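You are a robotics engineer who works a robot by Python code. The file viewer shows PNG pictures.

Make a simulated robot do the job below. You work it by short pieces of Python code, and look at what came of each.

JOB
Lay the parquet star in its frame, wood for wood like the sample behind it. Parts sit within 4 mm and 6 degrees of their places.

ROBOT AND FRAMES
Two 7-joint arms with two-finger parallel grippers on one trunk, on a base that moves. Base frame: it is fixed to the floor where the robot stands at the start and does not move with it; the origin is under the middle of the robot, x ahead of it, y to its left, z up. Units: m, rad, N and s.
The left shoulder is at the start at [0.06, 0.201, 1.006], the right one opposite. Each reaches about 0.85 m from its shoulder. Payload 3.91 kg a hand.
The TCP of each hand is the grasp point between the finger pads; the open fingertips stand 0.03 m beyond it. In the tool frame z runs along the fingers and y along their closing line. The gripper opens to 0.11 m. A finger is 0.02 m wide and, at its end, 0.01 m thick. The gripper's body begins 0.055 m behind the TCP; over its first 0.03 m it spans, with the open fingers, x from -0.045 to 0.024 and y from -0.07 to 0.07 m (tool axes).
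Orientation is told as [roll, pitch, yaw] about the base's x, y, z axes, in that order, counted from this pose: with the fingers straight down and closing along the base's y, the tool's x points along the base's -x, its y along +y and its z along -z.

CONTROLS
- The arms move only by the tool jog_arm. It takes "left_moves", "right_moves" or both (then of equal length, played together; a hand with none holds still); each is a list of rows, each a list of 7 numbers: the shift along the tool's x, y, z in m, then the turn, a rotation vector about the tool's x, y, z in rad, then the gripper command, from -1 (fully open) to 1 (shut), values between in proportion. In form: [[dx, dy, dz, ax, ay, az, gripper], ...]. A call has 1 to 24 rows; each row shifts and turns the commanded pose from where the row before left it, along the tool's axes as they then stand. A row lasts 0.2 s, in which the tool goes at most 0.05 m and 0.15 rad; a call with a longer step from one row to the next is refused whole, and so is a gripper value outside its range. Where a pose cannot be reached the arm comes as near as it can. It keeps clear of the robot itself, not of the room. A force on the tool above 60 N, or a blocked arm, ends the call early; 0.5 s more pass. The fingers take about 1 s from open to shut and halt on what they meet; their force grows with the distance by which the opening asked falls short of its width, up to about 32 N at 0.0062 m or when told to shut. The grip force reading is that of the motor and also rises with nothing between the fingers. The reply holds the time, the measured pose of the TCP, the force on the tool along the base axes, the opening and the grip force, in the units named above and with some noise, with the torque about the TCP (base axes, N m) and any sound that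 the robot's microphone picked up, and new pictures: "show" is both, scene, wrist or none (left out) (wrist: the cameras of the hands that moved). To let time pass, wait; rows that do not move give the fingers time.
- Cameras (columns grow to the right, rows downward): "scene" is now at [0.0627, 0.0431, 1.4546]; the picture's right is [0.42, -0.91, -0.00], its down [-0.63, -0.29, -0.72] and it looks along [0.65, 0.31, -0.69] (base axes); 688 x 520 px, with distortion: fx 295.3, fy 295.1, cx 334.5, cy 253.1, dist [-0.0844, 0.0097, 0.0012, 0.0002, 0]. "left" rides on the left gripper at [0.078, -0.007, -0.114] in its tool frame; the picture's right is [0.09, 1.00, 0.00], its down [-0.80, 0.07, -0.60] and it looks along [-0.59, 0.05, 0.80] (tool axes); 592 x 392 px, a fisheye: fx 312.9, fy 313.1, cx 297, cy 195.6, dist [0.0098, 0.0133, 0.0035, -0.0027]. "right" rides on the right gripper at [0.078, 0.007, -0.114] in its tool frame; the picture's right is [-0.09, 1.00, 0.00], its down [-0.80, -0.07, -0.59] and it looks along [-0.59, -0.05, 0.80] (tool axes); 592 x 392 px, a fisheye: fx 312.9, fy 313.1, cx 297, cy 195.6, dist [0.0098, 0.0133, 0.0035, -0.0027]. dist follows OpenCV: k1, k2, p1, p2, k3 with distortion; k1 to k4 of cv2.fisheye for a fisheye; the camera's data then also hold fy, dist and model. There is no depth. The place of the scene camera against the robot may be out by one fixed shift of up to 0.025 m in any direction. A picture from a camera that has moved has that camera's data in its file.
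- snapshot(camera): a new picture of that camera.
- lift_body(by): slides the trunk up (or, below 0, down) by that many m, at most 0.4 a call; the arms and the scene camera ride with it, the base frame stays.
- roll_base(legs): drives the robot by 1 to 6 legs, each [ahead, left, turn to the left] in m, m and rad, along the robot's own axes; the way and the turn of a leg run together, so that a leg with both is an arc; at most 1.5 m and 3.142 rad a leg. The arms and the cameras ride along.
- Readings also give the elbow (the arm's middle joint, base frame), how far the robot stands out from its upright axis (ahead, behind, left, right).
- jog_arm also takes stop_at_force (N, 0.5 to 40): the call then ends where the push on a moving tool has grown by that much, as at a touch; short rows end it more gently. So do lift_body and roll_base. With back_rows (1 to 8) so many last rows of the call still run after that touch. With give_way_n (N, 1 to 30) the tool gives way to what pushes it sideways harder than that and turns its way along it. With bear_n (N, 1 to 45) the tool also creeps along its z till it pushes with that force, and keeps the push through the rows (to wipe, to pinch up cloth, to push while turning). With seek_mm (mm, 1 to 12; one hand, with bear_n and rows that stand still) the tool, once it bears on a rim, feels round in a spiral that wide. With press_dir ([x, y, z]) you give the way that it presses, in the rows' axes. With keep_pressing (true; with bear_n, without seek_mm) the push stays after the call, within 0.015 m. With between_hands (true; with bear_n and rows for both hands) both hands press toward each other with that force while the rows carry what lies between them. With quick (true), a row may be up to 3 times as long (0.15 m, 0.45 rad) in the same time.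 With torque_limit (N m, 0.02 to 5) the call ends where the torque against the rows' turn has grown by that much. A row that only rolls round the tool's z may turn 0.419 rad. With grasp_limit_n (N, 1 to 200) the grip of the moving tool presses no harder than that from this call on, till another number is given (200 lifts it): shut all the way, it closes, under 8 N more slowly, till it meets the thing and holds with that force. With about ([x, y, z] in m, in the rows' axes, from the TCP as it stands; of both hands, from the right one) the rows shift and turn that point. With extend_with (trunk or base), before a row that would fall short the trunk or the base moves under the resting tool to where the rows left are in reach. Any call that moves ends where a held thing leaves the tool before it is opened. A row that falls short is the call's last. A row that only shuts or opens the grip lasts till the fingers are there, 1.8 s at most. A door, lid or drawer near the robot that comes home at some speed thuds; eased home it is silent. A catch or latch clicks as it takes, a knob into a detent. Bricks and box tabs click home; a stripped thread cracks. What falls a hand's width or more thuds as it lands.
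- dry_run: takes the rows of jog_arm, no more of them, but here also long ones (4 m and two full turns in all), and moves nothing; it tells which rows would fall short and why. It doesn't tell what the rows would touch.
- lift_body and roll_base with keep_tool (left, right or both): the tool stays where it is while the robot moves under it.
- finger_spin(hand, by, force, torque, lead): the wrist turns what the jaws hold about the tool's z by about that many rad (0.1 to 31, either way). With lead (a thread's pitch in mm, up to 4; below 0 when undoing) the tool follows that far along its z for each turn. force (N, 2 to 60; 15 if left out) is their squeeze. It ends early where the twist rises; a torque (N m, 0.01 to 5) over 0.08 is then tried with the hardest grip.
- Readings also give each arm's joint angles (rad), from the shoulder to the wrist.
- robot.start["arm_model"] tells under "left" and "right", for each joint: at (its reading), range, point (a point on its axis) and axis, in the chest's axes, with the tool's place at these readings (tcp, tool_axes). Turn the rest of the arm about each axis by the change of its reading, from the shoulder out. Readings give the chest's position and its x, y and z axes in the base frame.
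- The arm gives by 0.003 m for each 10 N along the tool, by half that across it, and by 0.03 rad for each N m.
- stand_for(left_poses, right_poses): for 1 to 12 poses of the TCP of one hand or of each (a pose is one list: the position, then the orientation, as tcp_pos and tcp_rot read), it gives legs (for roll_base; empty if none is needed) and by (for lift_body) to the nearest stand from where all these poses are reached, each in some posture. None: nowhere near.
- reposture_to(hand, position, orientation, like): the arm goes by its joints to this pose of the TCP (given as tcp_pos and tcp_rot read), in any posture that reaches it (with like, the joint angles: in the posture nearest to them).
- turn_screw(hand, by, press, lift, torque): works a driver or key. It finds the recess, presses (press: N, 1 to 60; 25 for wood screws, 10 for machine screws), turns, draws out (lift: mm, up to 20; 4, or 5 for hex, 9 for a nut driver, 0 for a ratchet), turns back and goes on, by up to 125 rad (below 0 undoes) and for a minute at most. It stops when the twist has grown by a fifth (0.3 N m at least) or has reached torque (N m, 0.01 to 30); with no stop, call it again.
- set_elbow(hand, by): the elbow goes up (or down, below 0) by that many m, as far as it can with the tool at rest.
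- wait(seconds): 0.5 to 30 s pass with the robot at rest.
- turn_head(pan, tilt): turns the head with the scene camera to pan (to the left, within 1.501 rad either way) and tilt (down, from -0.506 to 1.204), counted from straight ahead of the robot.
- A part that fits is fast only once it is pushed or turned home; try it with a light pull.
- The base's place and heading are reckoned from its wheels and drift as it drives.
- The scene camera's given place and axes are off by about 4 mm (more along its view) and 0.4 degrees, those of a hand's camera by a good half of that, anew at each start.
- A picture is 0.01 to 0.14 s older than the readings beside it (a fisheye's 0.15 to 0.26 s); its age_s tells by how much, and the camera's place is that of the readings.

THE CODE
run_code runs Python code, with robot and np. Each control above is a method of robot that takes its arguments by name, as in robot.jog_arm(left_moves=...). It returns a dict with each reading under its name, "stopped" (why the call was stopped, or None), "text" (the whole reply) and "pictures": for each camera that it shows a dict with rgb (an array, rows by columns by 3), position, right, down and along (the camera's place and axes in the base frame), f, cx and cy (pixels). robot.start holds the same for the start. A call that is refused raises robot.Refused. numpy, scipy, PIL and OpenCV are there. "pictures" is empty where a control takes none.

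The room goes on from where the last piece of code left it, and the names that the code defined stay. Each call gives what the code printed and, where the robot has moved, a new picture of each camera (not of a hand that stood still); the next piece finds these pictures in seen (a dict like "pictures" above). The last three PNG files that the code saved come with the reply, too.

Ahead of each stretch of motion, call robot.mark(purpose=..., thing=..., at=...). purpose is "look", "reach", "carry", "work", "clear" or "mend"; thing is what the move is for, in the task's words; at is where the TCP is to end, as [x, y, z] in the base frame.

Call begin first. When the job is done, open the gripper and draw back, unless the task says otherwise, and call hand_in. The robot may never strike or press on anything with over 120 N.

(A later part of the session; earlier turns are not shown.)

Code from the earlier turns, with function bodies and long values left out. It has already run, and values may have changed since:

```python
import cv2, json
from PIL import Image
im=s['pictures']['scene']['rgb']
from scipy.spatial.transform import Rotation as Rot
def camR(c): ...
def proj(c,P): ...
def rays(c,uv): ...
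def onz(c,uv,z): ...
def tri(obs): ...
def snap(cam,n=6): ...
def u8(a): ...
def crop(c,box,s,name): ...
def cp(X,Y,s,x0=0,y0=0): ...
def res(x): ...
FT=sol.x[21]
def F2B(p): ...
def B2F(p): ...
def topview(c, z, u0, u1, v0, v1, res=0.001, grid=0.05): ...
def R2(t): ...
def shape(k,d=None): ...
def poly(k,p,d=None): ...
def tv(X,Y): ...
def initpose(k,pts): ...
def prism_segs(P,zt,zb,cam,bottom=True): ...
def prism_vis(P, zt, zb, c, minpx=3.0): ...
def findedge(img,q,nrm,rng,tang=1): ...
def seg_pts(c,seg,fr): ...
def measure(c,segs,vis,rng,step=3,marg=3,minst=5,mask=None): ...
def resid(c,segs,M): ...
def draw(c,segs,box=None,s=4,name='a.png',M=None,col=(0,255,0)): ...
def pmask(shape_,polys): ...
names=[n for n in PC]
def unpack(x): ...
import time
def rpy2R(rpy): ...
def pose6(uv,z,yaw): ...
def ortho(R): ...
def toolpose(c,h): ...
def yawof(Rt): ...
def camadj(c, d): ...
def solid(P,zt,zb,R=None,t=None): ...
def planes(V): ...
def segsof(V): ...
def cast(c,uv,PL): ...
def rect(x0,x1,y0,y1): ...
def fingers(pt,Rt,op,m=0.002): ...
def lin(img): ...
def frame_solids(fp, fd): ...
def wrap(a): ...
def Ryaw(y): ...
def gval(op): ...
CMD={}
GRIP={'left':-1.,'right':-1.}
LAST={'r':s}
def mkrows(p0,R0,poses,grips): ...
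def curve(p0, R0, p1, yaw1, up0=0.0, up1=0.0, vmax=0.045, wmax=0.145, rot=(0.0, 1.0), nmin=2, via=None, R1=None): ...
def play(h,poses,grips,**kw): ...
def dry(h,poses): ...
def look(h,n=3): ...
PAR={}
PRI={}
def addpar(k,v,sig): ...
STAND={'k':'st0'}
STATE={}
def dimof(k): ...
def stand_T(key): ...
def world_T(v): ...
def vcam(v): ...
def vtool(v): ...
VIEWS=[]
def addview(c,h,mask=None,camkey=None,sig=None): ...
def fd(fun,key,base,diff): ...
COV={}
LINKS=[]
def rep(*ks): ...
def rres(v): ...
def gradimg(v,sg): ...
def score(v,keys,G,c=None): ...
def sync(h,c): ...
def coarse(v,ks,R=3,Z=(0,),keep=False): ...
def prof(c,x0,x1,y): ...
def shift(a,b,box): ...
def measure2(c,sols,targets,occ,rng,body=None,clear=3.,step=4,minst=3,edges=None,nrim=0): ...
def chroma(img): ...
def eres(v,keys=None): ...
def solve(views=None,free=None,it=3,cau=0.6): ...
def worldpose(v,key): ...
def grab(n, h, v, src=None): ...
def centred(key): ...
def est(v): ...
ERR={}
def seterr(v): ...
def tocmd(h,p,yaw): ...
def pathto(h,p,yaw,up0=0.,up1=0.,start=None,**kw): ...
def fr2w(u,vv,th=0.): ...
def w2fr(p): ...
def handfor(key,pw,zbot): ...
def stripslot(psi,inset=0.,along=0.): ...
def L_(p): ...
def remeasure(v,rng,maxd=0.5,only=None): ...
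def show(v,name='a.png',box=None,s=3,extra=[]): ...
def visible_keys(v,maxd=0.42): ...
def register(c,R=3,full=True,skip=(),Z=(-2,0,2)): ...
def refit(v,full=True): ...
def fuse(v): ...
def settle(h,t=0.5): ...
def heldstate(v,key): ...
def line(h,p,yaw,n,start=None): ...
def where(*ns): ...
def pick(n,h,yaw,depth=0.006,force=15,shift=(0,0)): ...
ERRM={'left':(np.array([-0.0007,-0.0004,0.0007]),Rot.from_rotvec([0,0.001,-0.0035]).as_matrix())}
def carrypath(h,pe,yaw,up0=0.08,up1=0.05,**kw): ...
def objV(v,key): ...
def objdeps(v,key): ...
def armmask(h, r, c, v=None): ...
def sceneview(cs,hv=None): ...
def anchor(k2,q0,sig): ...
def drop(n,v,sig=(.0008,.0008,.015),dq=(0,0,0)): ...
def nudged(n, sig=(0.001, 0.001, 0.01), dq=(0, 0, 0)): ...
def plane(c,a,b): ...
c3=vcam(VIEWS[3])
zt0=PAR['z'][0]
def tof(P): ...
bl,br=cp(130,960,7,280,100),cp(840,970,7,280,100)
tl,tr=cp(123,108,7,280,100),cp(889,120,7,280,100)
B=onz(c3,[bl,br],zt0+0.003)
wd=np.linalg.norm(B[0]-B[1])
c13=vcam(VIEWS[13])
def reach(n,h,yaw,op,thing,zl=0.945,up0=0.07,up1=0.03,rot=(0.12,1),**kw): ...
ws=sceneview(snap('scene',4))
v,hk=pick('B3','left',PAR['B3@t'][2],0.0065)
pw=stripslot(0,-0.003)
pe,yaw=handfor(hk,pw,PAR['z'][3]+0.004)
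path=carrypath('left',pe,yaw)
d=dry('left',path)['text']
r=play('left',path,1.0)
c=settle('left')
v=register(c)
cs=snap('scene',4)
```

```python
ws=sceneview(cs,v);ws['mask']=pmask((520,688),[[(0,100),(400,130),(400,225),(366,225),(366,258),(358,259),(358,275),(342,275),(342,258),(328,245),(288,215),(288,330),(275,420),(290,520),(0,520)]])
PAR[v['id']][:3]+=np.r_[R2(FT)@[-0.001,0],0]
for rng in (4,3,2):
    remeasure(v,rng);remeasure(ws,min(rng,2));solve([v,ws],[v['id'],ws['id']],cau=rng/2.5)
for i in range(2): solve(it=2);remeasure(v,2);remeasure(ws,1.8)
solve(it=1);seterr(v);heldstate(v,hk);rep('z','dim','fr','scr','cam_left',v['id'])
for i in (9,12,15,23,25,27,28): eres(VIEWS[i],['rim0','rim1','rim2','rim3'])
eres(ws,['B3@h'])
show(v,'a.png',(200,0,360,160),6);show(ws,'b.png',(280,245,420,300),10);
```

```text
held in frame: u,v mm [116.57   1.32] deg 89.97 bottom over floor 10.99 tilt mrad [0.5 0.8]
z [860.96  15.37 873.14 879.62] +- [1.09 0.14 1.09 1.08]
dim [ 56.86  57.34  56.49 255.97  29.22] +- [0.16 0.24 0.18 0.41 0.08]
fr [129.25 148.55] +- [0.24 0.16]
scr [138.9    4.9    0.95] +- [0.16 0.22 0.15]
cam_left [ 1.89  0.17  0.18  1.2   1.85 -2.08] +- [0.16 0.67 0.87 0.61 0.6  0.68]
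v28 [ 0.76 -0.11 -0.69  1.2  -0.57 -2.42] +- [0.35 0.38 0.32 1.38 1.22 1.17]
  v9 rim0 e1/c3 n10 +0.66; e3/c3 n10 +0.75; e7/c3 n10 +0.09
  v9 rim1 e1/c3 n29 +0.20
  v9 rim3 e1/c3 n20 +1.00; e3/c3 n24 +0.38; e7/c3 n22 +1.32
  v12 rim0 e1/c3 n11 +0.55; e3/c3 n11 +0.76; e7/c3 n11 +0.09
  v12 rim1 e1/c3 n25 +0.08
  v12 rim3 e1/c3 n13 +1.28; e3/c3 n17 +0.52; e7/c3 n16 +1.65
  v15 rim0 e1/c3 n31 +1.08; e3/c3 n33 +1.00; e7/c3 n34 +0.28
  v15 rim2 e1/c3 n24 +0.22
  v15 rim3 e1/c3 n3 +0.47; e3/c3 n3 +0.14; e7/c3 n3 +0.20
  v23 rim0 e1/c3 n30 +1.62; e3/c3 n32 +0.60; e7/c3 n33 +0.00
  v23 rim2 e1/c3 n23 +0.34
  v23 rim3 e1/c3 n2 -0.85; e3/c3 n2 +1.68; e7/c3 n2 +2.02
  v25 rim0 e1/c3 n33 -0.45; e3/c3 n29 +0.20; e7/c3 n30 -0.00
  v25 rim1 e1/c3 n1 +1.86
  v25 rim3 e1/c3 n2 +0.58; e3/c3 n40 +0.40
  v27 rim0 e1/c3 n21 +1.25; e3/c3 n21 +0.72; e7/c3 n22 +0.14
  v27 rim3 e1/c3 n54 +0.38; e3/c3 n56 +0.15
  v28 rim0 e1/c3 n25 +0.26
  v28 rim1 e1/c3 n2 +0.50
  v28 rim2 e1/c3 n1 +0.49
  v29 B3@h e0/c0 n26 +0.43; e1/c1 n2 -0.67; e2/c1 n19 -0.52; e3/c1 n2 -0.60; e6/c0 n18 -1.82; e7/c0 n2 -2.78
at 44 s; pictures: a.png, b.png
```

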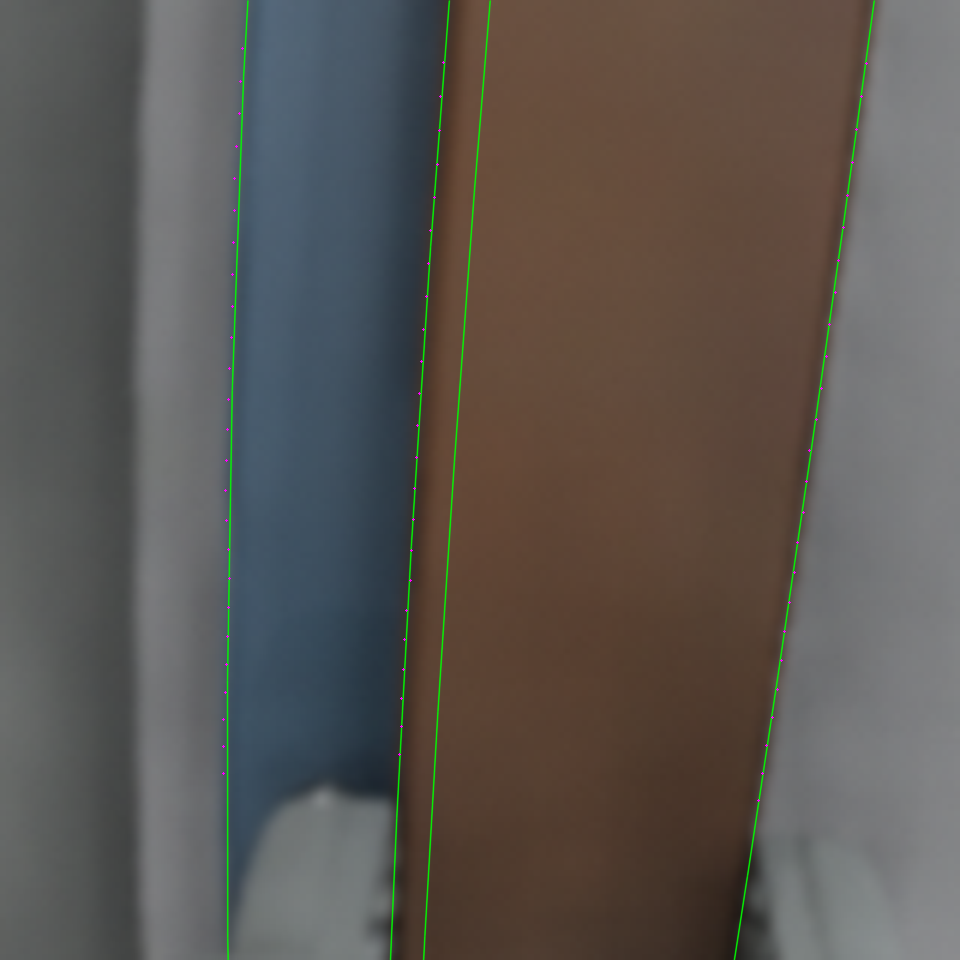

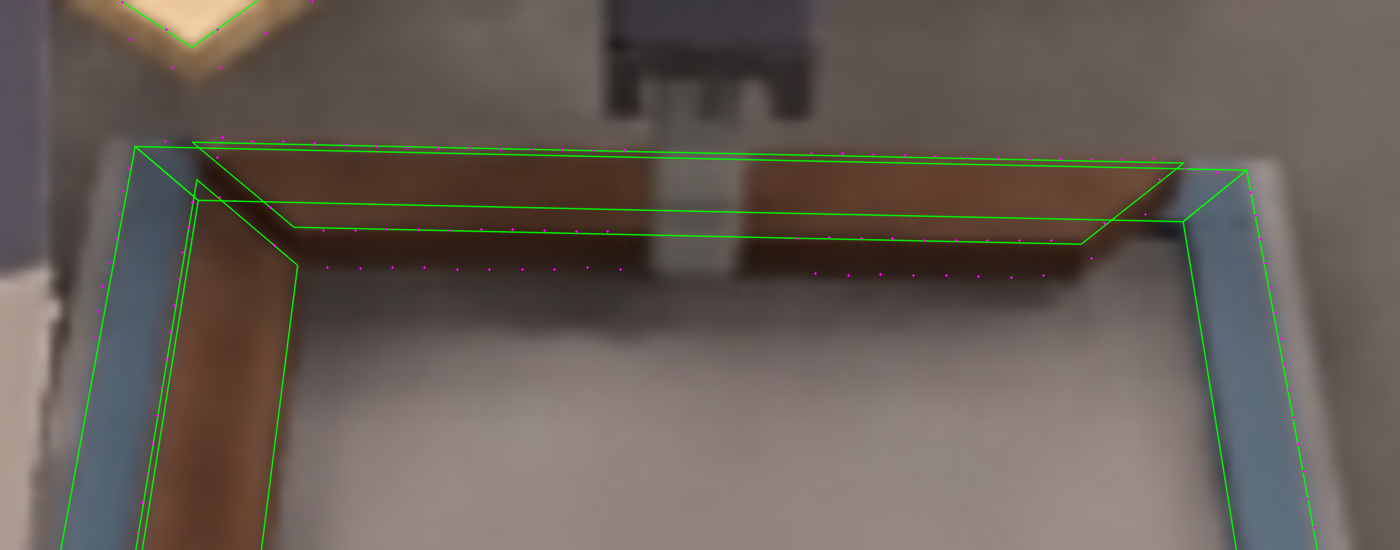

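```python
LINKS.append((lambda:np.array([(PAR['fr'][0]-(PAR['scr'][0]-0.010))/0.0001]),['fr','scr']));solve(it=1);seterr(v)
pw=stripslot(0,0.0013,0.0);print(w2fr(pw));pe,yaw=handfor(hk,pw,PAR['z'][3]+0.002)
path=line('left',pe,yaw,2);path.append(path[-1])
pe,yaw=handfor(hk,pw,PAR['z'][2]+0.0015);path+=line('left',pe,yaw,3,start=path[-1])
r=play('left',path,1.0,stop_at_force=4)
c=settle('left');print(LAST['r']['left_mean force'],LAST['r']['left_wrist_torque'])
nudged('B1',(.0008,.0002,.002),(-0.0002,0,0))
v=register(c,R=1);heldstate(v,hk);mk=ws['mask']
ws=sceneview(snap('scene',4),v);ws['mask']=mk
for i in range(2): remeasure(ws,1.8);solve(it=2)
seterr(v);heldstate(v,hk);show(v,'a.png',(200,0,360,160),5);show(ws,'b.png',(280,245,420,300),10);
```

```text
[ 1.13110952e-01 -2.15773336e-17  1.57079633e+00]
left t 47.1 pose [0.5409 0.2334 0.915 ] [ 3.0000e-03 -5.0000e-04  1.9808e+00] | -cmd mm [-2.84  0.37  2.02] [ 0.4  2.1 -2.6] | read-pose [ 1.1 -0.7 -0.8] op 0.029 F [0.1, 1.4, -0.9] grip 15.1
[-0.01, -0.08, -0.7] [0.0, -0.01, 0.0]
v30 coarse [ 0. -1.  2.] corr [ 0.8 -0.1 -0.5  1.2 -1.2 -2. ] true-cmd [-2.06  0.31  1.52] [ 1.6  0.8 -4.6]
v30 {'rim0': (28, 0.15), 'rim1': (1, 0.19), 'B1@fff': (8, 0.26), 'B2@f': (67, 0.14), 'B3@h': (54, 0.15)}
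held in frame: u,v mm [1.1375e+02 1.0000e-02] deg 89.95 bottom over floor 1.08 tilt mrad [2.3 0.8]
held in frame: u,v mm [ 1.1374e+02 -3.0000e-02] deg 89.97 bottom over floor 1.07 tilt mrad [2.3 1.3]
at 47 s; pictures: scene, left, a.png, b.png
```

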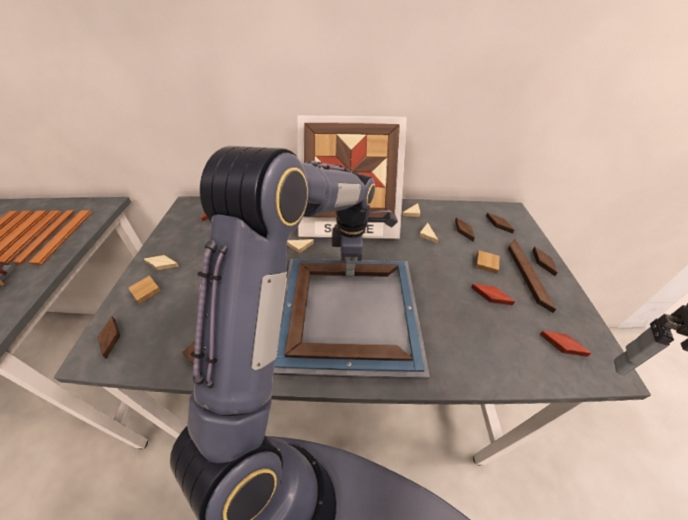

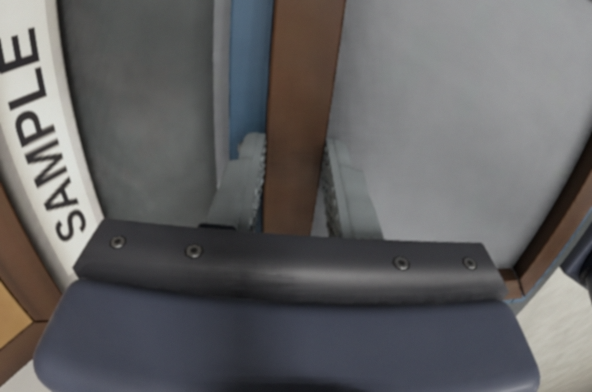

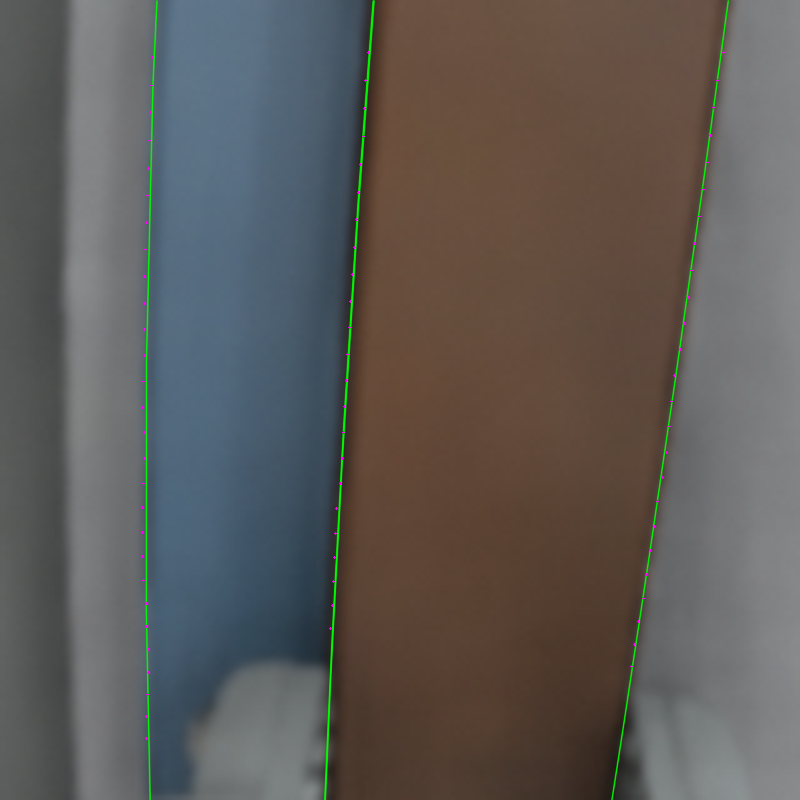

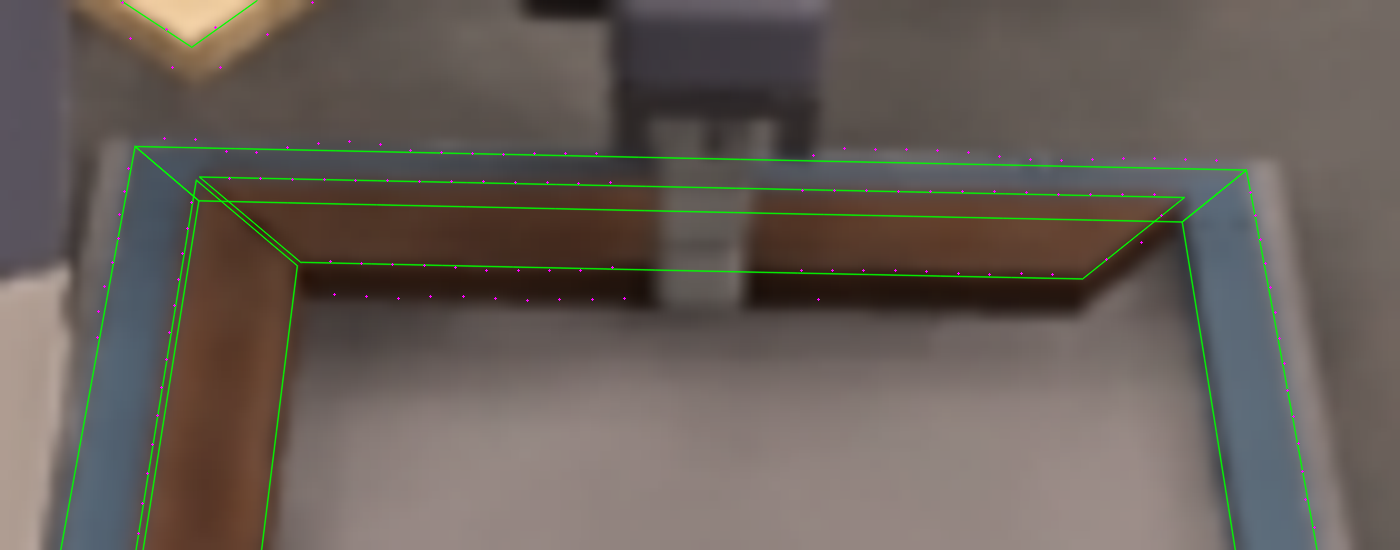

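```python
pw=stripslot(0,-0.0004,0.0);pe,yaw=handfor(hk,pw,PAR['z'][2]+0.0001)
path=line('left',pe,yaw,2)
r=play('left',path+[path[-1]]*2,1.0);print(r['left_mean force'],r['left_wrist_torque'])
robot.mark(purpose='clear',thing='far border strip',at=L_(pe+[0,0,0.14]))
r=play('left',[CMD['left']],gval(0.045));c=look('left')
drop('B3',v,(.0006,.0006,.004),(0.0005,0,0))
v=register(c,R=1);ws=sceneview(snap('scene',4));ws['mask']=mk
for i in range(2): remeasure(ws,1.8);solve(it=2)
where('B1','B2','B3');show(ws,'b.png',(260,245,440,385),7);
```

```text
[-0.85, -0.02, -0.77] [0.02, 0.02, -0.09]
left t 48.8 pose [0.5432 0.2327 0.9138] [ 0.0028 -0.0026  1.9799] | -cmd mm [-1.4  -0.72  1.86] [ 2.7  4.5 -4. ] | read-pose [ 0.1 -1.4  0.3] op 0.0452 F [-0.3, 0.6, 0.5] grip 0.1
v32 coarse [1. 0. 0.] corr [ 0.1 -0.1 -0.6 -0.3  0.5 -3.3] true-cmd [-1.28 -0.85  1.27] [ 2.4  5.  -7.3]
v32 {'rim0': (24, 0.09), 'rim1': (2, 0.1), 'B1@fff': (8, 0.14), 'B2@f': (60, 0.25), 'B3@f': (100, 0.13)}
B1@fff [1.0000e-01 1.1427e+02] -179.98 +- [0.91 0.45 0.13]
B2@f [-114.44   -0.36] -90.14 +- [0.27 0.42 0.1 ]
B3@f [114.12  -0.2 ] 89.87 +- [0.32 0.53 0.12]
at 49 s; pictures: scene, left, b.png
```

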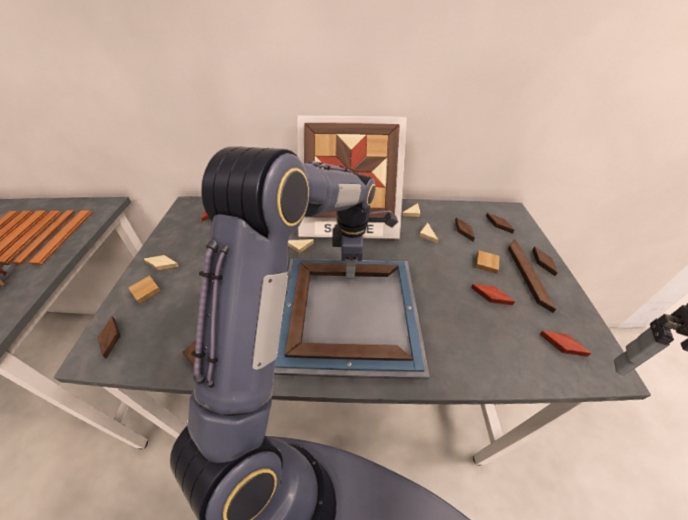

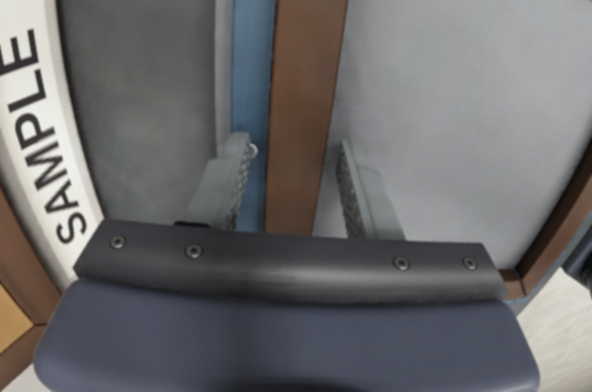

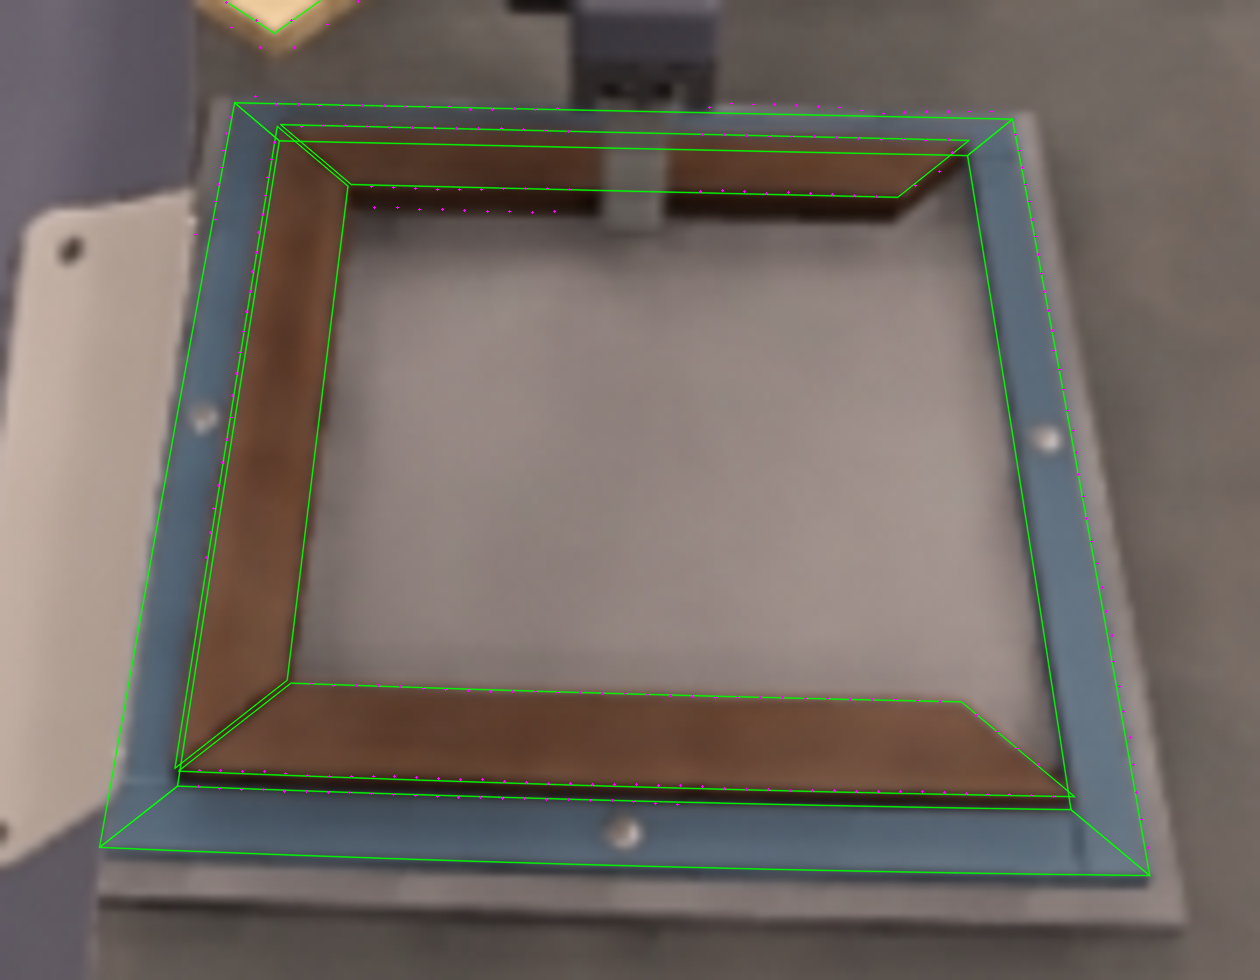

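```python
def legto(u,vv,th):
    x,y,hd=LAST['r']['robot x, y, heading'];Rs,ts=stand_T(STAND['k']);cur=Rs@[x,y,0.88]+ts;hd=hd+Rot.from_matrix(Rs).as_rotvec()[2]
    t=fr2w(u,vv,th);d=R2(-hd)@(t[:2]-cur[:2]);a=wrap(t[2]-hd)
    d=R2(-a/2)@d/np.sinc(a/2/np.pi);return [float(d[0]),float(d[1]),float(a)]
r=robot.lift_body(by=0.135);LAST['r']=r;print(r['stopped'],r['left_tcp_pos'],r['chest position'],r['trunk travel left (down, up)'])
leg=legto(-0.435,0.23,-0.6);print(leg)
robot.mark(purpose='reach',thing='corner square',at=L_([*PAR['S3@t'][:2],0.9]))
r=robot.roll_base(legs=[leg]);LAST['r']=r;print(r['text'])
print(w2fr(r['robot x, y, heading']))
```

```text
None [0.5443, 0.2315, 1.0485] [0.0022, -0.0005, 1.1409] [-0.585, 0.005]
[-0.07248237124183972, 0.22186262543714796, -0.19397445212123232]
time_s: 53.1
left_tcp_pos: [0.5252, 0.3547, 1.0477]
left_tcp_rot: [0.003, -0.002, 1.791]
left_ft_force: [-0.2, -0.1, 0.5]
left_wrist_torque: [-0.03, -0.02, -0.05]
left_opening: 0.0452
left_gripper_force: 0.1
left_joint angles: [-0.241, 0.689, -0.353, 1.407, -0.147, 1.072, 2.012]
left_elbow: [0.2574, 0.4155, 1.406]
right_tcp_pos: [0.2269, -0.1031, 1.272]
right_tcp_rot: [0.0, 0.003, -0.188]
right_ft_force: [0.1, -1.3, 0.1]
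right_wrist_torque: [-0.03, 0.03, 0.03]
right_opening: 0.11
right_gripper_force: 0.1
right_joint angles: [-0.241, -0.103, -0.056, 1.662, -0.351, 1.646, 0.171]
right_elbow: [-0.0864, -0.0976, 1.4556]
trunk travel left (down, up): [-0.586, 0.004]
robot x, y, heading: [-0.0518, 0.2298, -0.189]
stands out: [0.605, 0.287, 0.296, 0.391]
chest position: [-0.0498, 0.2265, 1.1426]
chest axes: [[0.9823, -0.1871, -0.0015], [0.1871, 0.9823, 0.0], [0.0014, -0.0003, 1.0]]
head pan, tilt: [0.438, 0.768]
[-0.43294398  0.22984505 -0.59402555]
at 53 s; pictures: scene, right, left
```

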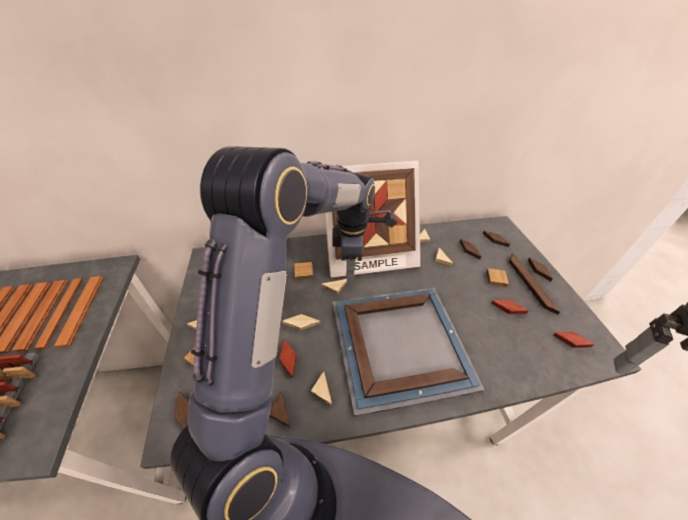

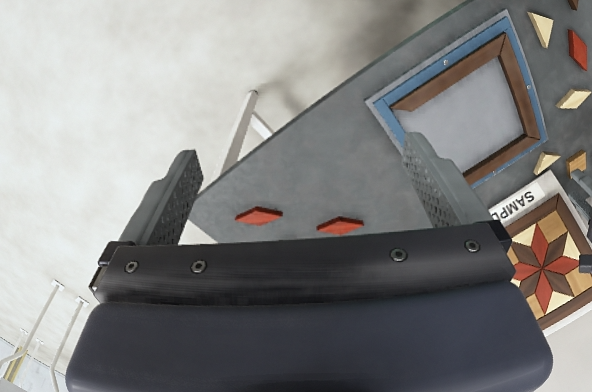

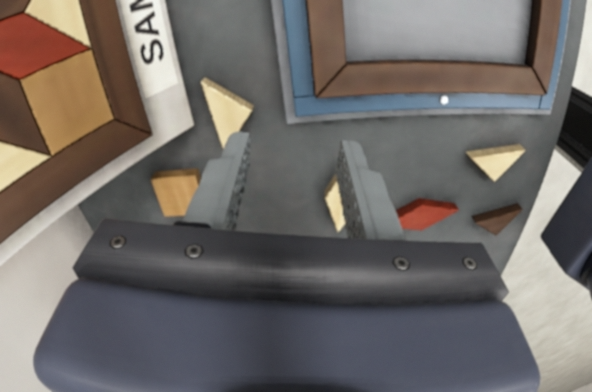

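```python
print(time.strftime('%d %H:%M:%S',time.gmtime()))
FZ={'keys':[],'x0':np.zeros(0),'H':np.zeros((0,0)),'g':np.zeros(0)}
def index(keys):
    off={};N=0
    for k in keys: off[k]=N;N+=len(PAR[k])
    return off,N
def accum(views,off,N,cau,links):
    H=np.zeros((N,N));g=np.zeros(N);DV={}
    for fn,deps in links:
        dk=[k for k in dict.fromkeys(deps) if k in off]
        if not dk: continue
        r0=fn();J=np.concatenate([fd(fn,k,r0,lambda a,b:a-b) for k in dk]).T;i=np.concatenate([np.arange(off[k],off[k]+len(PAR[k])) for k in dk])
        H[np.ix_(i,i)]+=J.T@J;g[i]+=J.T@r0
    for v in views:
        c=vcam(v);dc={};bk='bias_'+v['h']
        for k in (v['camkey'],v['id'],v['st']):
            if k in off and k!='st0': dc[k]=fd(lambda:vcam(v),k,c,lambda a,b:np.r_[a['position']-b['position'],Rot.from_matrix(camR(a).T@camR(b)).as_rotvec()])
        for key,m in v['M'].items():
            V=objV(v,key);X=m['W']@V;q0=proj(c,X);r=((q0-m['q'])*m['n']).sum(1)+m['sg']*PAR[bk][m['bi']];m['r']=r
            G=np.stack([((proj(c,X+1e-6*e)-q0)*m['n']).sum(1)/1e-6 for e in np.eye(3)],1)
            Gc=-np.c_[G,np.cross(X-c['position'],G)];Js={k:Gc@d.T for k,d in dc.items()}
            WG=(m['W'][:,:,None]*G[:,None,:]).reshape(len(G),-1)
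            for k in objdeps(v,key):
                if k not in off or k=='st0': continue
                ck=(key,k) if '@h' not in key else None;dV=DV.get(ck)
                if dV is None:
                    dV=fd(lambda:objV(v,key),k,V,lambda a,b:a-b)
                    if ck: DV[ck]=dV
                Js[k]=Js.get(k,0)+WG@dV.reshape(len(dV),-1).T
            if bk in off: Js[bk]=np.eye(20)[m['bi']]*m['sg'][:,None]
            if not Js: continue
            J=np.concatenate(list(Js.values()),1);i=np.concatenate([np.arange(off[k],off[k]+len(PAR[k])) for k in Js])
            w=1/m['sig']**2/(1+(r/cau)**2)
            H[np.ix_(i,i)]+=J.T@(J*w[:,None]);g[i]+=J.T@(w*r)
    return H,g
def solve(views=None,free=None,it=3,cau=0.6):
    views=[v for v in (views or VIEWS) if v['on']]
    keys=[k for k in PAR if free is None or k in free];off,N=index(keys)
    for _ in range(it):
        H,g=accum(views,off,N,cau,LINKS)
        x=np.concatenate([PAR[k] for k in keys]);m=np.concatenate([PRI[k][0] for k in keys]);sg=np.concatenate([PRI[k][1] for k in keys])
        H[np.arange(N),np.arange(N)]+=1/sg**2;g+=(x-m)/sg**2
        if FZ['keys']:
            fo,n=index(FZ['keys']);gz=FZ['g']+FZ['H']@(np.concatenate([PAR[k] for k in FZ['keys']])-FZ['x0'])
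            ks=[k for k in FZ['keys'] if k in off]
            if ks:
                i=np.concatenate([np.arange(off[k],off[k]+len(PAR[k])) for k in ks]);j=np.concatenate([np.arange(fo[k],fo[k]+len(PAR[k])) for k in ks])
                H[np.ix_(i,i)]+=FZ['H'][np.ix_(j,j)];g[i]+=gz[j]
        Hi=np.linalg.inv(H);dx=-Hi@g
        for k in keys: PAR[k]+=dx[off[k]:off[k]+len(PAR[k])]
    sd=np.sqrt(np.diag(Hi))
    for k in keys: COV[k]=sd[off[k]:off[k]+len(PAR[k])]
def freeze(keep=0):
    vs=[v for v in VIEWS[:len(VIEWS)-keep] if v['on']];keys=list(PAR);off,N=index(keys)
    H,g=accum(vs,off,N,0.6,[]);x=np.concatenate([PAR[k] for k in keys]);n=len(FZ['x0'])
    H[:n,:n]+=FZ['H'];g[:n]+=FZ['g']+FZ['H']@(x[:n]-FZ['x0'])
    FZ.update(keys=keys,x0=x,H=H,g=g)
    for v in vs: v['on']=False;v.pop('lin',None)
PRI['dim']=(np.array([0.05687,0.0572,0.05663,0.25607,0.0292]),np.array([1e-4,1e-4,1e-4,3e-4,1e-4]))
for w in VIEWS: remeasure(w,1.6,0.65 if int(w['id'][1:])<5 else 0.5)
solve();freeze();rep('z','dim','fr','cam_left','cam_right')
def newstand(key):
    addpar(key,PAR[STAND['k']],[.015,.015,.0015,.002,.002,.03]);STAND['k']=key
    r=LAST['r']
    for h in ('left','right'):
        CMD[h]=(np.array(r[h+'_tcp_pos']),rpy2R(r[h+'_tcp_rot']));ERRM[h]=ERR[h]=(np.zeros(3),np.eye(3))
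    ws=sceneview(snap('scene',4));G=gradimg(ws,1.0);ks=[k for k in ws['objs'] if '@h' not in k];p0=PAR[key].copy()
    for R_,st,A in ((24,4,np.arange(-30,31,10)),(4,1,np.arange(-6,7,3))):
        best=[]
        for dx in np.arange(-R_,R_+.1,st):
          for dy in np.arange(-R_,R_+.1,st):
            for a in A:
                PAR[key][:]=p0+np.r_[dx,dy,0,0,0,a]/1e3;best.append((score(ws,ks,G),dx,dy,a))
        best.sort(reverse=True);p0=p0+np.r_[best[0][1],best[0][2],0,0,0,best[0][3]]/1e3;PAR[key][:]=p0
    for rng in (2.5,1.8): remeasure(ws,rng);solve([ws],[key,ws['id']],cau=1)
    rep(key);return ws
LAST['r']=robot.wait(seconds=0.5)
t0=time.time();ws=newstand('st1');print(time.time()-t0)
v=register(look('left'));rep('st1');where('B1','B2','B3');show(v,'a.png')
vr=register(look('right'));rep('st1','cam_right')
def rectify(v,key,res=0.0003,half=0.05):
    V=objV(v,key);c0=V[:len(V)//2].mean(0);t=np.arange(half,-half,-res);U,W=np.meshgrid(t,t,indexing='ij')
    P=np.c_[c0[:2]+np.stack([U.ravel(),W.ravel()],1)@R2(PAR['frame'][2]).T,np.full(U.size,c0[2])];uv=proj(vcam(v),P).astype(np.float32)
    return cv2.remap(u8(v['rgb']),uv[:,0].reshape(U.shape),uv[:,1].reshape(U.shape),cv2.INTER_CUBIC)
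im=np.hstack([rectify(VIEWS[6],'S1@t'),rectify(VIEWS[13],'S2@t'),rectify(v,'S3@t'),rectify(VIEWS[25],'S4@t')]).astype(float)
Image.fromarray(u8((im-im.mean())*2.2+110)).save('b.png');crop(vr,(480,160,592,350),6,'c.png')
```

```text
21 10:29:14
z [860.99  15.32 873.18 879.63] +- [1.09 0.14 1.09 1.08]
dim [ 56.89  57.22  56.59 256.07  29.23] +- [0.08 0.09 0.08 0.23 0.06]
fr [129.07 148.53] +- [0.17 0.14]
cam_left [ 1.84  0.25  0.31  1.07  1.71 -1.98] +- [0.16 0.66 0.87 0.59 0.59 0.66]
cam_right [-0.97  0.31 -1.81 -1.7   1.29 -0.39] +- [1.31 1.37 1.27 2.79 2.66 1.98]
st1 [-0.73 -1.16 -0.02 -0.78  0.18 -3.36] +- [0.86 0.95 0.68 1.15 1.19 1.19]
51.351866483688354
left t 53.6 pose [0.5244 0.3547 1.0487] [ 0.0054 -0.003   1.7914] | -cmd mm [-0.97  0.27  1.07] [0.4 2.5 0.4] | read-pose [ 1.  -0.3 -1.1] op 0.0452 F [0.3, -0.3, 0.2] grip 0.0
v35 coarse [ 1. -1.  0.] corr [ 1.2 -0.5 -0.7  0.3 -1.  -0.6] true-cmd [ 0.24 -0.26  0.37] [ 0.8  1.5 -0.2]
v35 {'rim0': (27, 1.17), 'rim1': (61, 1.04), 'rim2': (25, 0.89), 'xD2@t': (6, 0.15), 'B1@fff': (120, 0.15), 'R1@t': (27, 0.12), 'xT@t': (29, 0.13), 'T1@t': (36, 0.1), 'B2@f': (47, 0.27), 'T2@t': (41, 0.1), 'B3@f': (18, 0.18), 'S3@t': (22, 0.1), 'scr1': (10, 0.36)}
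st1 [-0.12 -1.95  0.46 -0.59  0.08 -4.11] +- [0.56 0.58 0.49 0.98 1.01 0.96]
B1@fff [  0.13 114.55] -179.98 +- [0.91 0.43 0.09]
B2@f [-114.47   -0.31] -90.15 +- [0.25 0.4  0.09]
B3@f [114.24  -0.12] 89.71 +- [0.3  0.52 0.09]
right t 53.6 pose [ 0.2266 -0.1032  1.2728] [ 0.0007  0.0008 -0.1902] | -cmd mm [-0.51  0.27  1.03] [ 0.2 -2.3 -2.2] | read-pose [ 0.5 -0.3 -1. ] op 0.11 F [0.0, -0.3, 0.4] grip 0.0
Traceback (most recent call last):
  File "code41", line 81, in <module>
    vr=register(look('right'));rep('st1','cam_right')
  File "code19", line 39, in register
    b=coarse(v,visible_keys(v),R,Z)
  File "code12", line 13, in coarse
    PAR[v['id']][:]=p0+np.r_[dx,dy,dz,0,0,0]/1e3;best.append((score(v,ks,G),dx,dy,dz))
                                                              ~~~~~^^^^^^^^
  File "code11", line 11, in score
    q=np.concatenate(Q);nr=np.concatenate(Nn);H,W=v['mask'].shape
ValueError: need at least one array to concatenate
at 54 s; pictures: scene, a.png
```

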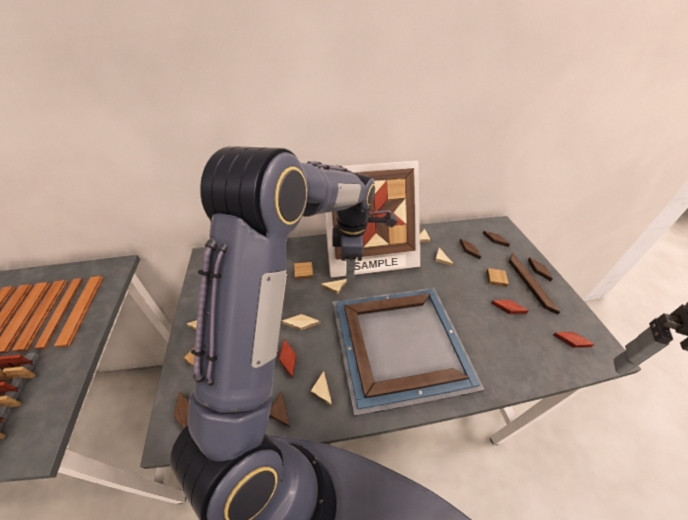

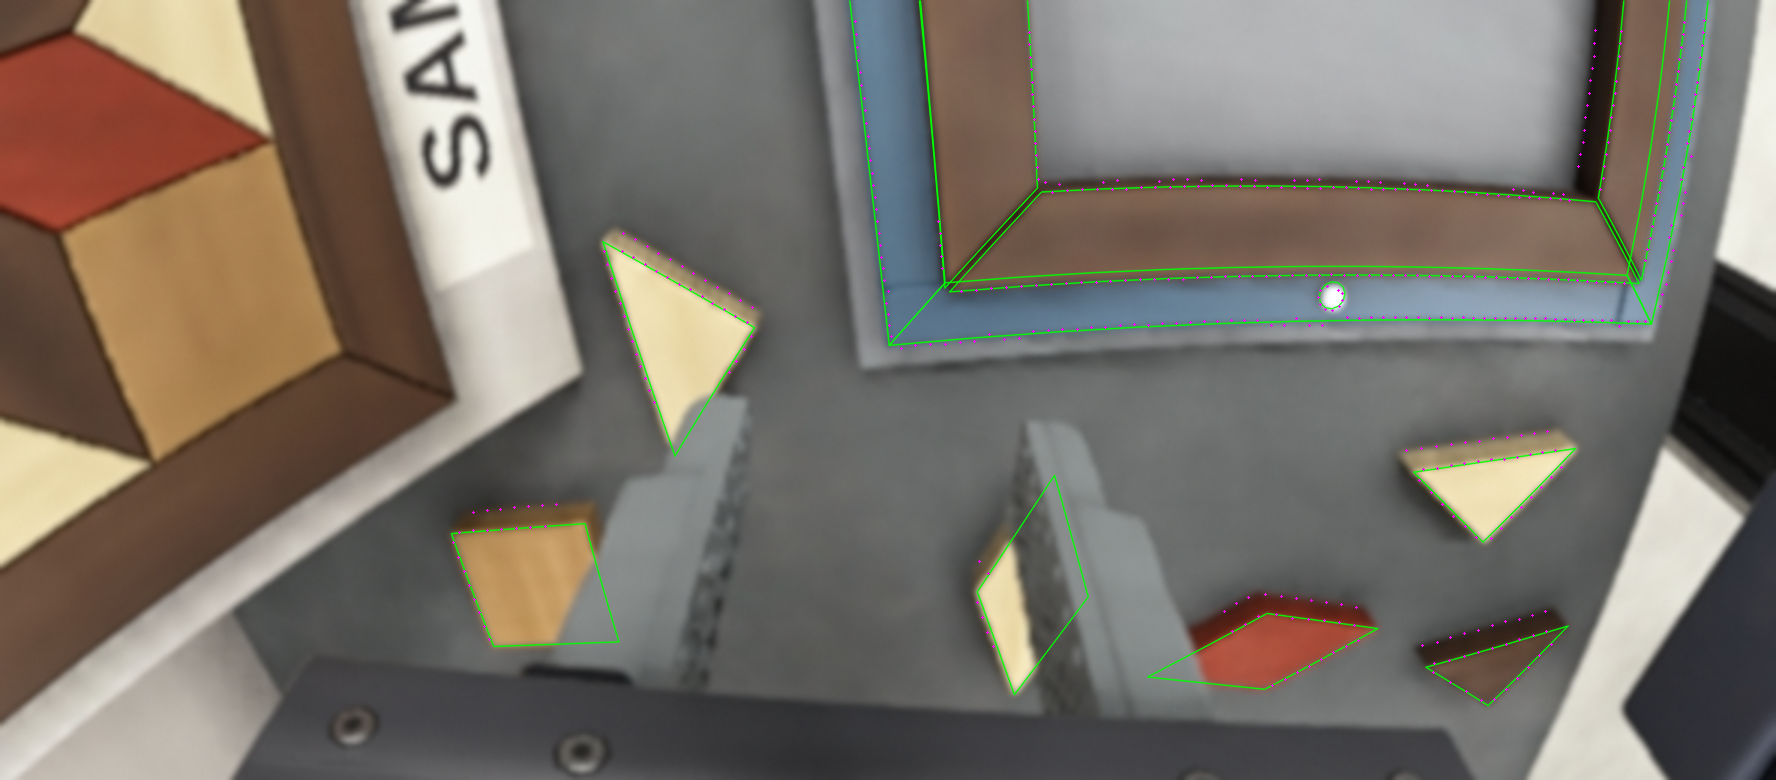

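```python
import inspect
def measure2(c,sols,targets,occ,rng,body=None,clear=3.,step=4,minst=3,edges=None,nrim=0):
    PL=[planes(V) for V in sols+occ];ns=len(sols);H,W=c['rgb'].shape[:2];out={}
    for k in targets:
        M=[];V=sols[k];n=len(V)//2;isrim=bool(edges and k in edges)
        for i,sg in enumerate(segsof(V)):
            if isrim and i not in edges[k]: continue
            X=sg[0]+np.linspace(0,1,9)[:,None]*(sg[1]-sg[0])
            if (((X-c['position'])@c['along'])<0.01).all(): continue
            e=proj(c,X);Lp=np.linalg.norm(np.diff(e,axis=0),axis=1).sum()
            if Lp<10: continue
            fr=np.linspace(3/Lp,1-3/Lp,int(min(120,max(2,(Lp-6)/step))))
            q,nr=seg_pts(c,sg,fr);ok=(q[:,0]>6)&(q[:,0]<W-7)&(q[:,1]>6)&(q[:,1]<H-7)
            if body is not None: ok&=~body[np.clip(q[:,1].astype(int),0,H-1),np.clip(q[:,0].astype(int),0,W-1)]
            if not ok.any(): continue
            fr,q,nr=fr[ok],q[ok],nr[ok];offs=np.array([-clear,-clear*.6,-0.3,0.3,clear*.6,clear])
            ids,dep=cast(c,(q[:,None]+offs[None,:,None]*nr[:,None]).reshape(-1,2),PL);ids=ids.reshape(-1,6);dep=dep.reshape(-1,6)
            d0=np.linalg.norm(sg[0]+fr[:,None]*(sg[1]-sg[0])-c['position'],axis=1)
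            own=[k*16+(0 if i<n else 1),k*16+2+i%n]
            ok=(ids[:,0]==ids[:,1])&(ids[:,1]==ids[:,2])&(ids[:,3]==ids[:,4])&(ids[:,4]==ids[:,5])&(ids[:,2]!=ids[:,3])&(ids.max(1)<ns*16)
            ok&=(np.isin(ids[:,2],own)|np.isin(ids[:,3],own))&(dep[:,2:4].min(1)>d0-0.003)
            if not ok.any(): continue
            fr,q,nr,ids=fr[ok],q[ok],nr[ok],ids[ok]
            oth=np.where(np.isin(ids[:,2],own),ids[:,3],ids[:,2])
            bg=(oth<0)|np.isin(oth//16,list(edges or []))
            if isrim: cl=np.where((oth<0)&(i<n),4,3)
            else: cl=np.where(bg,0,np.where(oth//16==k,1,2))
            d,st=findedge(c['rgb'],q,nr,rng);ch=(cl==0)|(cl==4)
            if ch.any(): d[ch],st[ch]=findedge(c['chr'],q[ch],nr[ch],rng)
            ok=~np.isnan(d)&(st>minst)
            if ok.any(): M.append((i,fr[ok],q[ok]+d[ok,None]*nr[ok],nr[ok],st[ok],cl[ok]))
        if M: out[k]=M
    return out
_rem3=remeasure
def remeasure(v,rng,maxd=0.5,only=None):
    _rem3(v,rng,maxd,only)
    for k,m in v['M'].items():
        if k.startswith('rim'): m['bi']=np.where(m['cl']==4,18,m['bi'])
# redo the older pictures with this too
FZ.update(keys=[],x0=np.zeros(0),H=np.zeros((0,0)),g=np.zeros(0))
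vr=VIEWS[-1];PAR[vr['id']][:]=PRI[vr['id']][0]
print(coarse(vr,visible_keys(vr,0.75),4,(-2,0,2)))
for rng in (2.5,2): remeasure(vr,rng,0.75);solve([vr],[vr['id']],cau=1)
for w in VIEWS: w['on']=True
for i in range(2):
    for w in VIEWS: remeasure(w,1.8,0.75 if w['h']=='right' else 0.65 if int(w['id'][1:])<5 else 0.5)
    solve(it=2)
rep('z','dim','fr','scr','cam_left','cam_right','st1');rres(v);rres(vr);where('B1','B2','B3');freeze(3);seterr(v)
print(np.round(PAR['bias_left'].reshape(5,4),2).tolist())
def rectify(v,key,res=0.0003,half=0.05):
    V=objV(v,key);c0=V[:len(V)//2].mean(0);t=np.arange(half,-half,-res);U,W=np.meshgrid(t,t,indexing='ij')
    P=np.c_[c0[:2]+np.stack([U.ravel(),W.ravel()],1)@R2(PAR['frame'][2]).T,np.full(U.size,c0[2])];uv=proj(vcam(v),P).astype(np.float32)
    return cv2.remap(u8(v['rgb']),uv[:,0].reshape(U.shape),uv[:,1].reshape(U.shape),cv2.INTER_CUBIC)
im=np.hstack([rectify(VIEWS[6],'S1@t'),rectify(VIEWS[13],'S2@t'),rectify(v,'S3@t'),rectify(VIEWS[25],'S4@t')]).astype(float)
Image.fromarray(u8((im.mean(2)-140)*4+110)).save('b.png');crop(vr,(480,160,592,350),6,'c.png')
```

```text
[949.8   0.   -1.    2. ]
z [861.1   15.36 873.11 879.79] +- [1.06 0.13 1.07 1.06]
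dim [ 56.9   57.21  56.6  256.04  29.2 ] +- [0.08 0.09 0.08 0.23 0.06]
fr [129.38 149.02] +- [0.13 0.13]
scr [139.26   4.92   1.15] +- [0.13 0.12 0.16]
cam_left [ 1.76  0.24 -0.    0.98  1.86 -2.13] +- [0.16 0.65 0.85 0.55 0.57 0.65]
cam_right [-1.18 -0.68 -2.08 -3.94  2.66  0.59] +- [0.94 1.09 1.12 1.83 1.82 1.4 ]
st1 [-0.1  -1.89  0.25 -0.2  -0.19 -3.72] +- [0.51 0.53 0.45 0.91 0.96 0.88]
v35 {'rim0': (27, 0.08), 'rim1': (62, 0.1), 'rim2': (25, 0.1), 'xD2@t': (7, 0.09), 'B1@fff': (134, 0.17), 'R1@t': (27, 0.15), 'xT@t': (29, 0.12), 'T1@t': (36, 0.1), 'B2@f': (47, 0.26), 'T2@t': (41, 0.09), 'B3@f': (13, 0.07), 'S3@t': (22, 0.08), 'scr1': (12, 0.33)}
v36 {'rim0': (18, 0.15), 'rim1': (30, 0.04), 'rim3': (10, 0.05), 'B1@fff': (62, 0.1), 'xT@t': (1, 0.02), 'T1@t': (22, 0.06), 'B2@f': (27, 0.05), 'B3@f': (45, 0.12), 'R3@t': (14, 0.06), 'R4@t': (22, 0.1)}
B1@fff [7.0000e-02 1.1445e+02] -179.91 +- [0.91 0.43 0.09]
B2@f [-114.52   -0.45] -90.06 +- [0.24 0.39 0.09]
B3@f [114.52  -0.21] 89.95 +- [0.3  0.52 0.1 ]
[[0.94, 0.23, 0.0, 0.07], [0.36, 0.17, 0.0, -0.15], [0.18, -0.06, 0.0, -0.43], [0.11, -0.06, 0.0, -0.68], [0.07, 0.31, 0.02, 0.04]]
at 54 s; pictures: b.png, c.png
```

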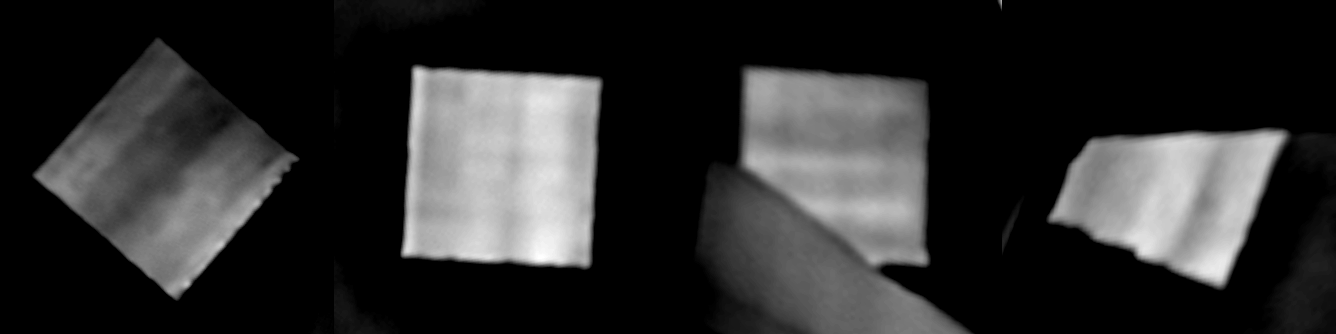

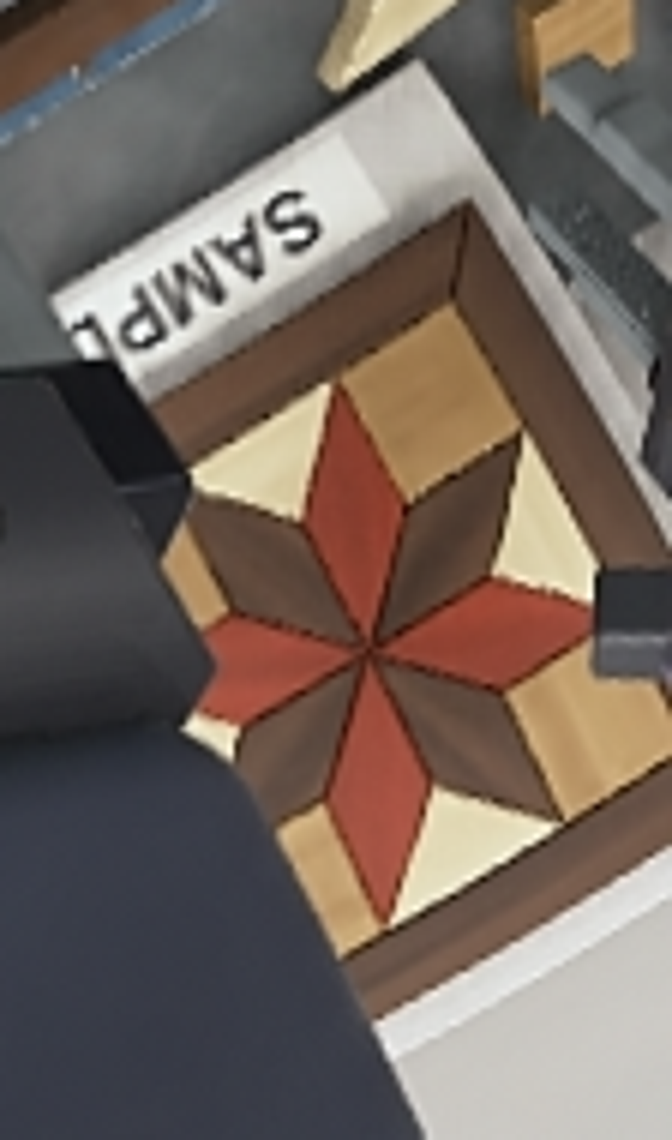

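```python
def FY(deg): return wrap(PAR['frame'][2]+np.radians(deg))
def nearyaw(th,want,step):
    return th+step*np.round(wrap(FY(want)-th)/step)
ERRM['left']=(np.array([0.0002,-0.0002,0.0005]),np.eye(3))
yaw=nearyaw(PAR['S3@t'][2],0,np.pi/2)
v=reach('S3','left',yaw,0.076,'near left corner square',up0=0.0,up1=0.06,rot=(0,0.8));where('S3');show(v,'a.png');
```

```text
12 every row is in reach
left t 57.0 pose [0.6169 0.5243 0.9452] [ 0.0027 -0.0026  0.3642] | -cmd mm [-0.47  0.63  0.94] [ 3.2 -1.7 -1.6] | read-pose [ 1.8 -0.9  0.8] op 0.0762 F [-0.4, -0.8, -0.6] grip 0.2
[0.33, 0.988, -0.052, 0.925, -0.318, 1.124, 0.318]
v37 coarse [ 0.  1. -2.] corr [ 1.4 -0.4  0.  -0.4  1.9 -0.9] true-cmd [0.94 0.21 0.98] [ 2.8  0.3 -2.4]
v37 {'T2@t': (35, 0.11), 'S2@t': (48, 0.09), 'S3@t': (99, 0.12), 'R2@t': (58, 0.13)}
S3@t [297.84 233.01] 87.45 +- [0.31 0.29 0.21]
at 57 s; pictures: scene, left, a.png
```

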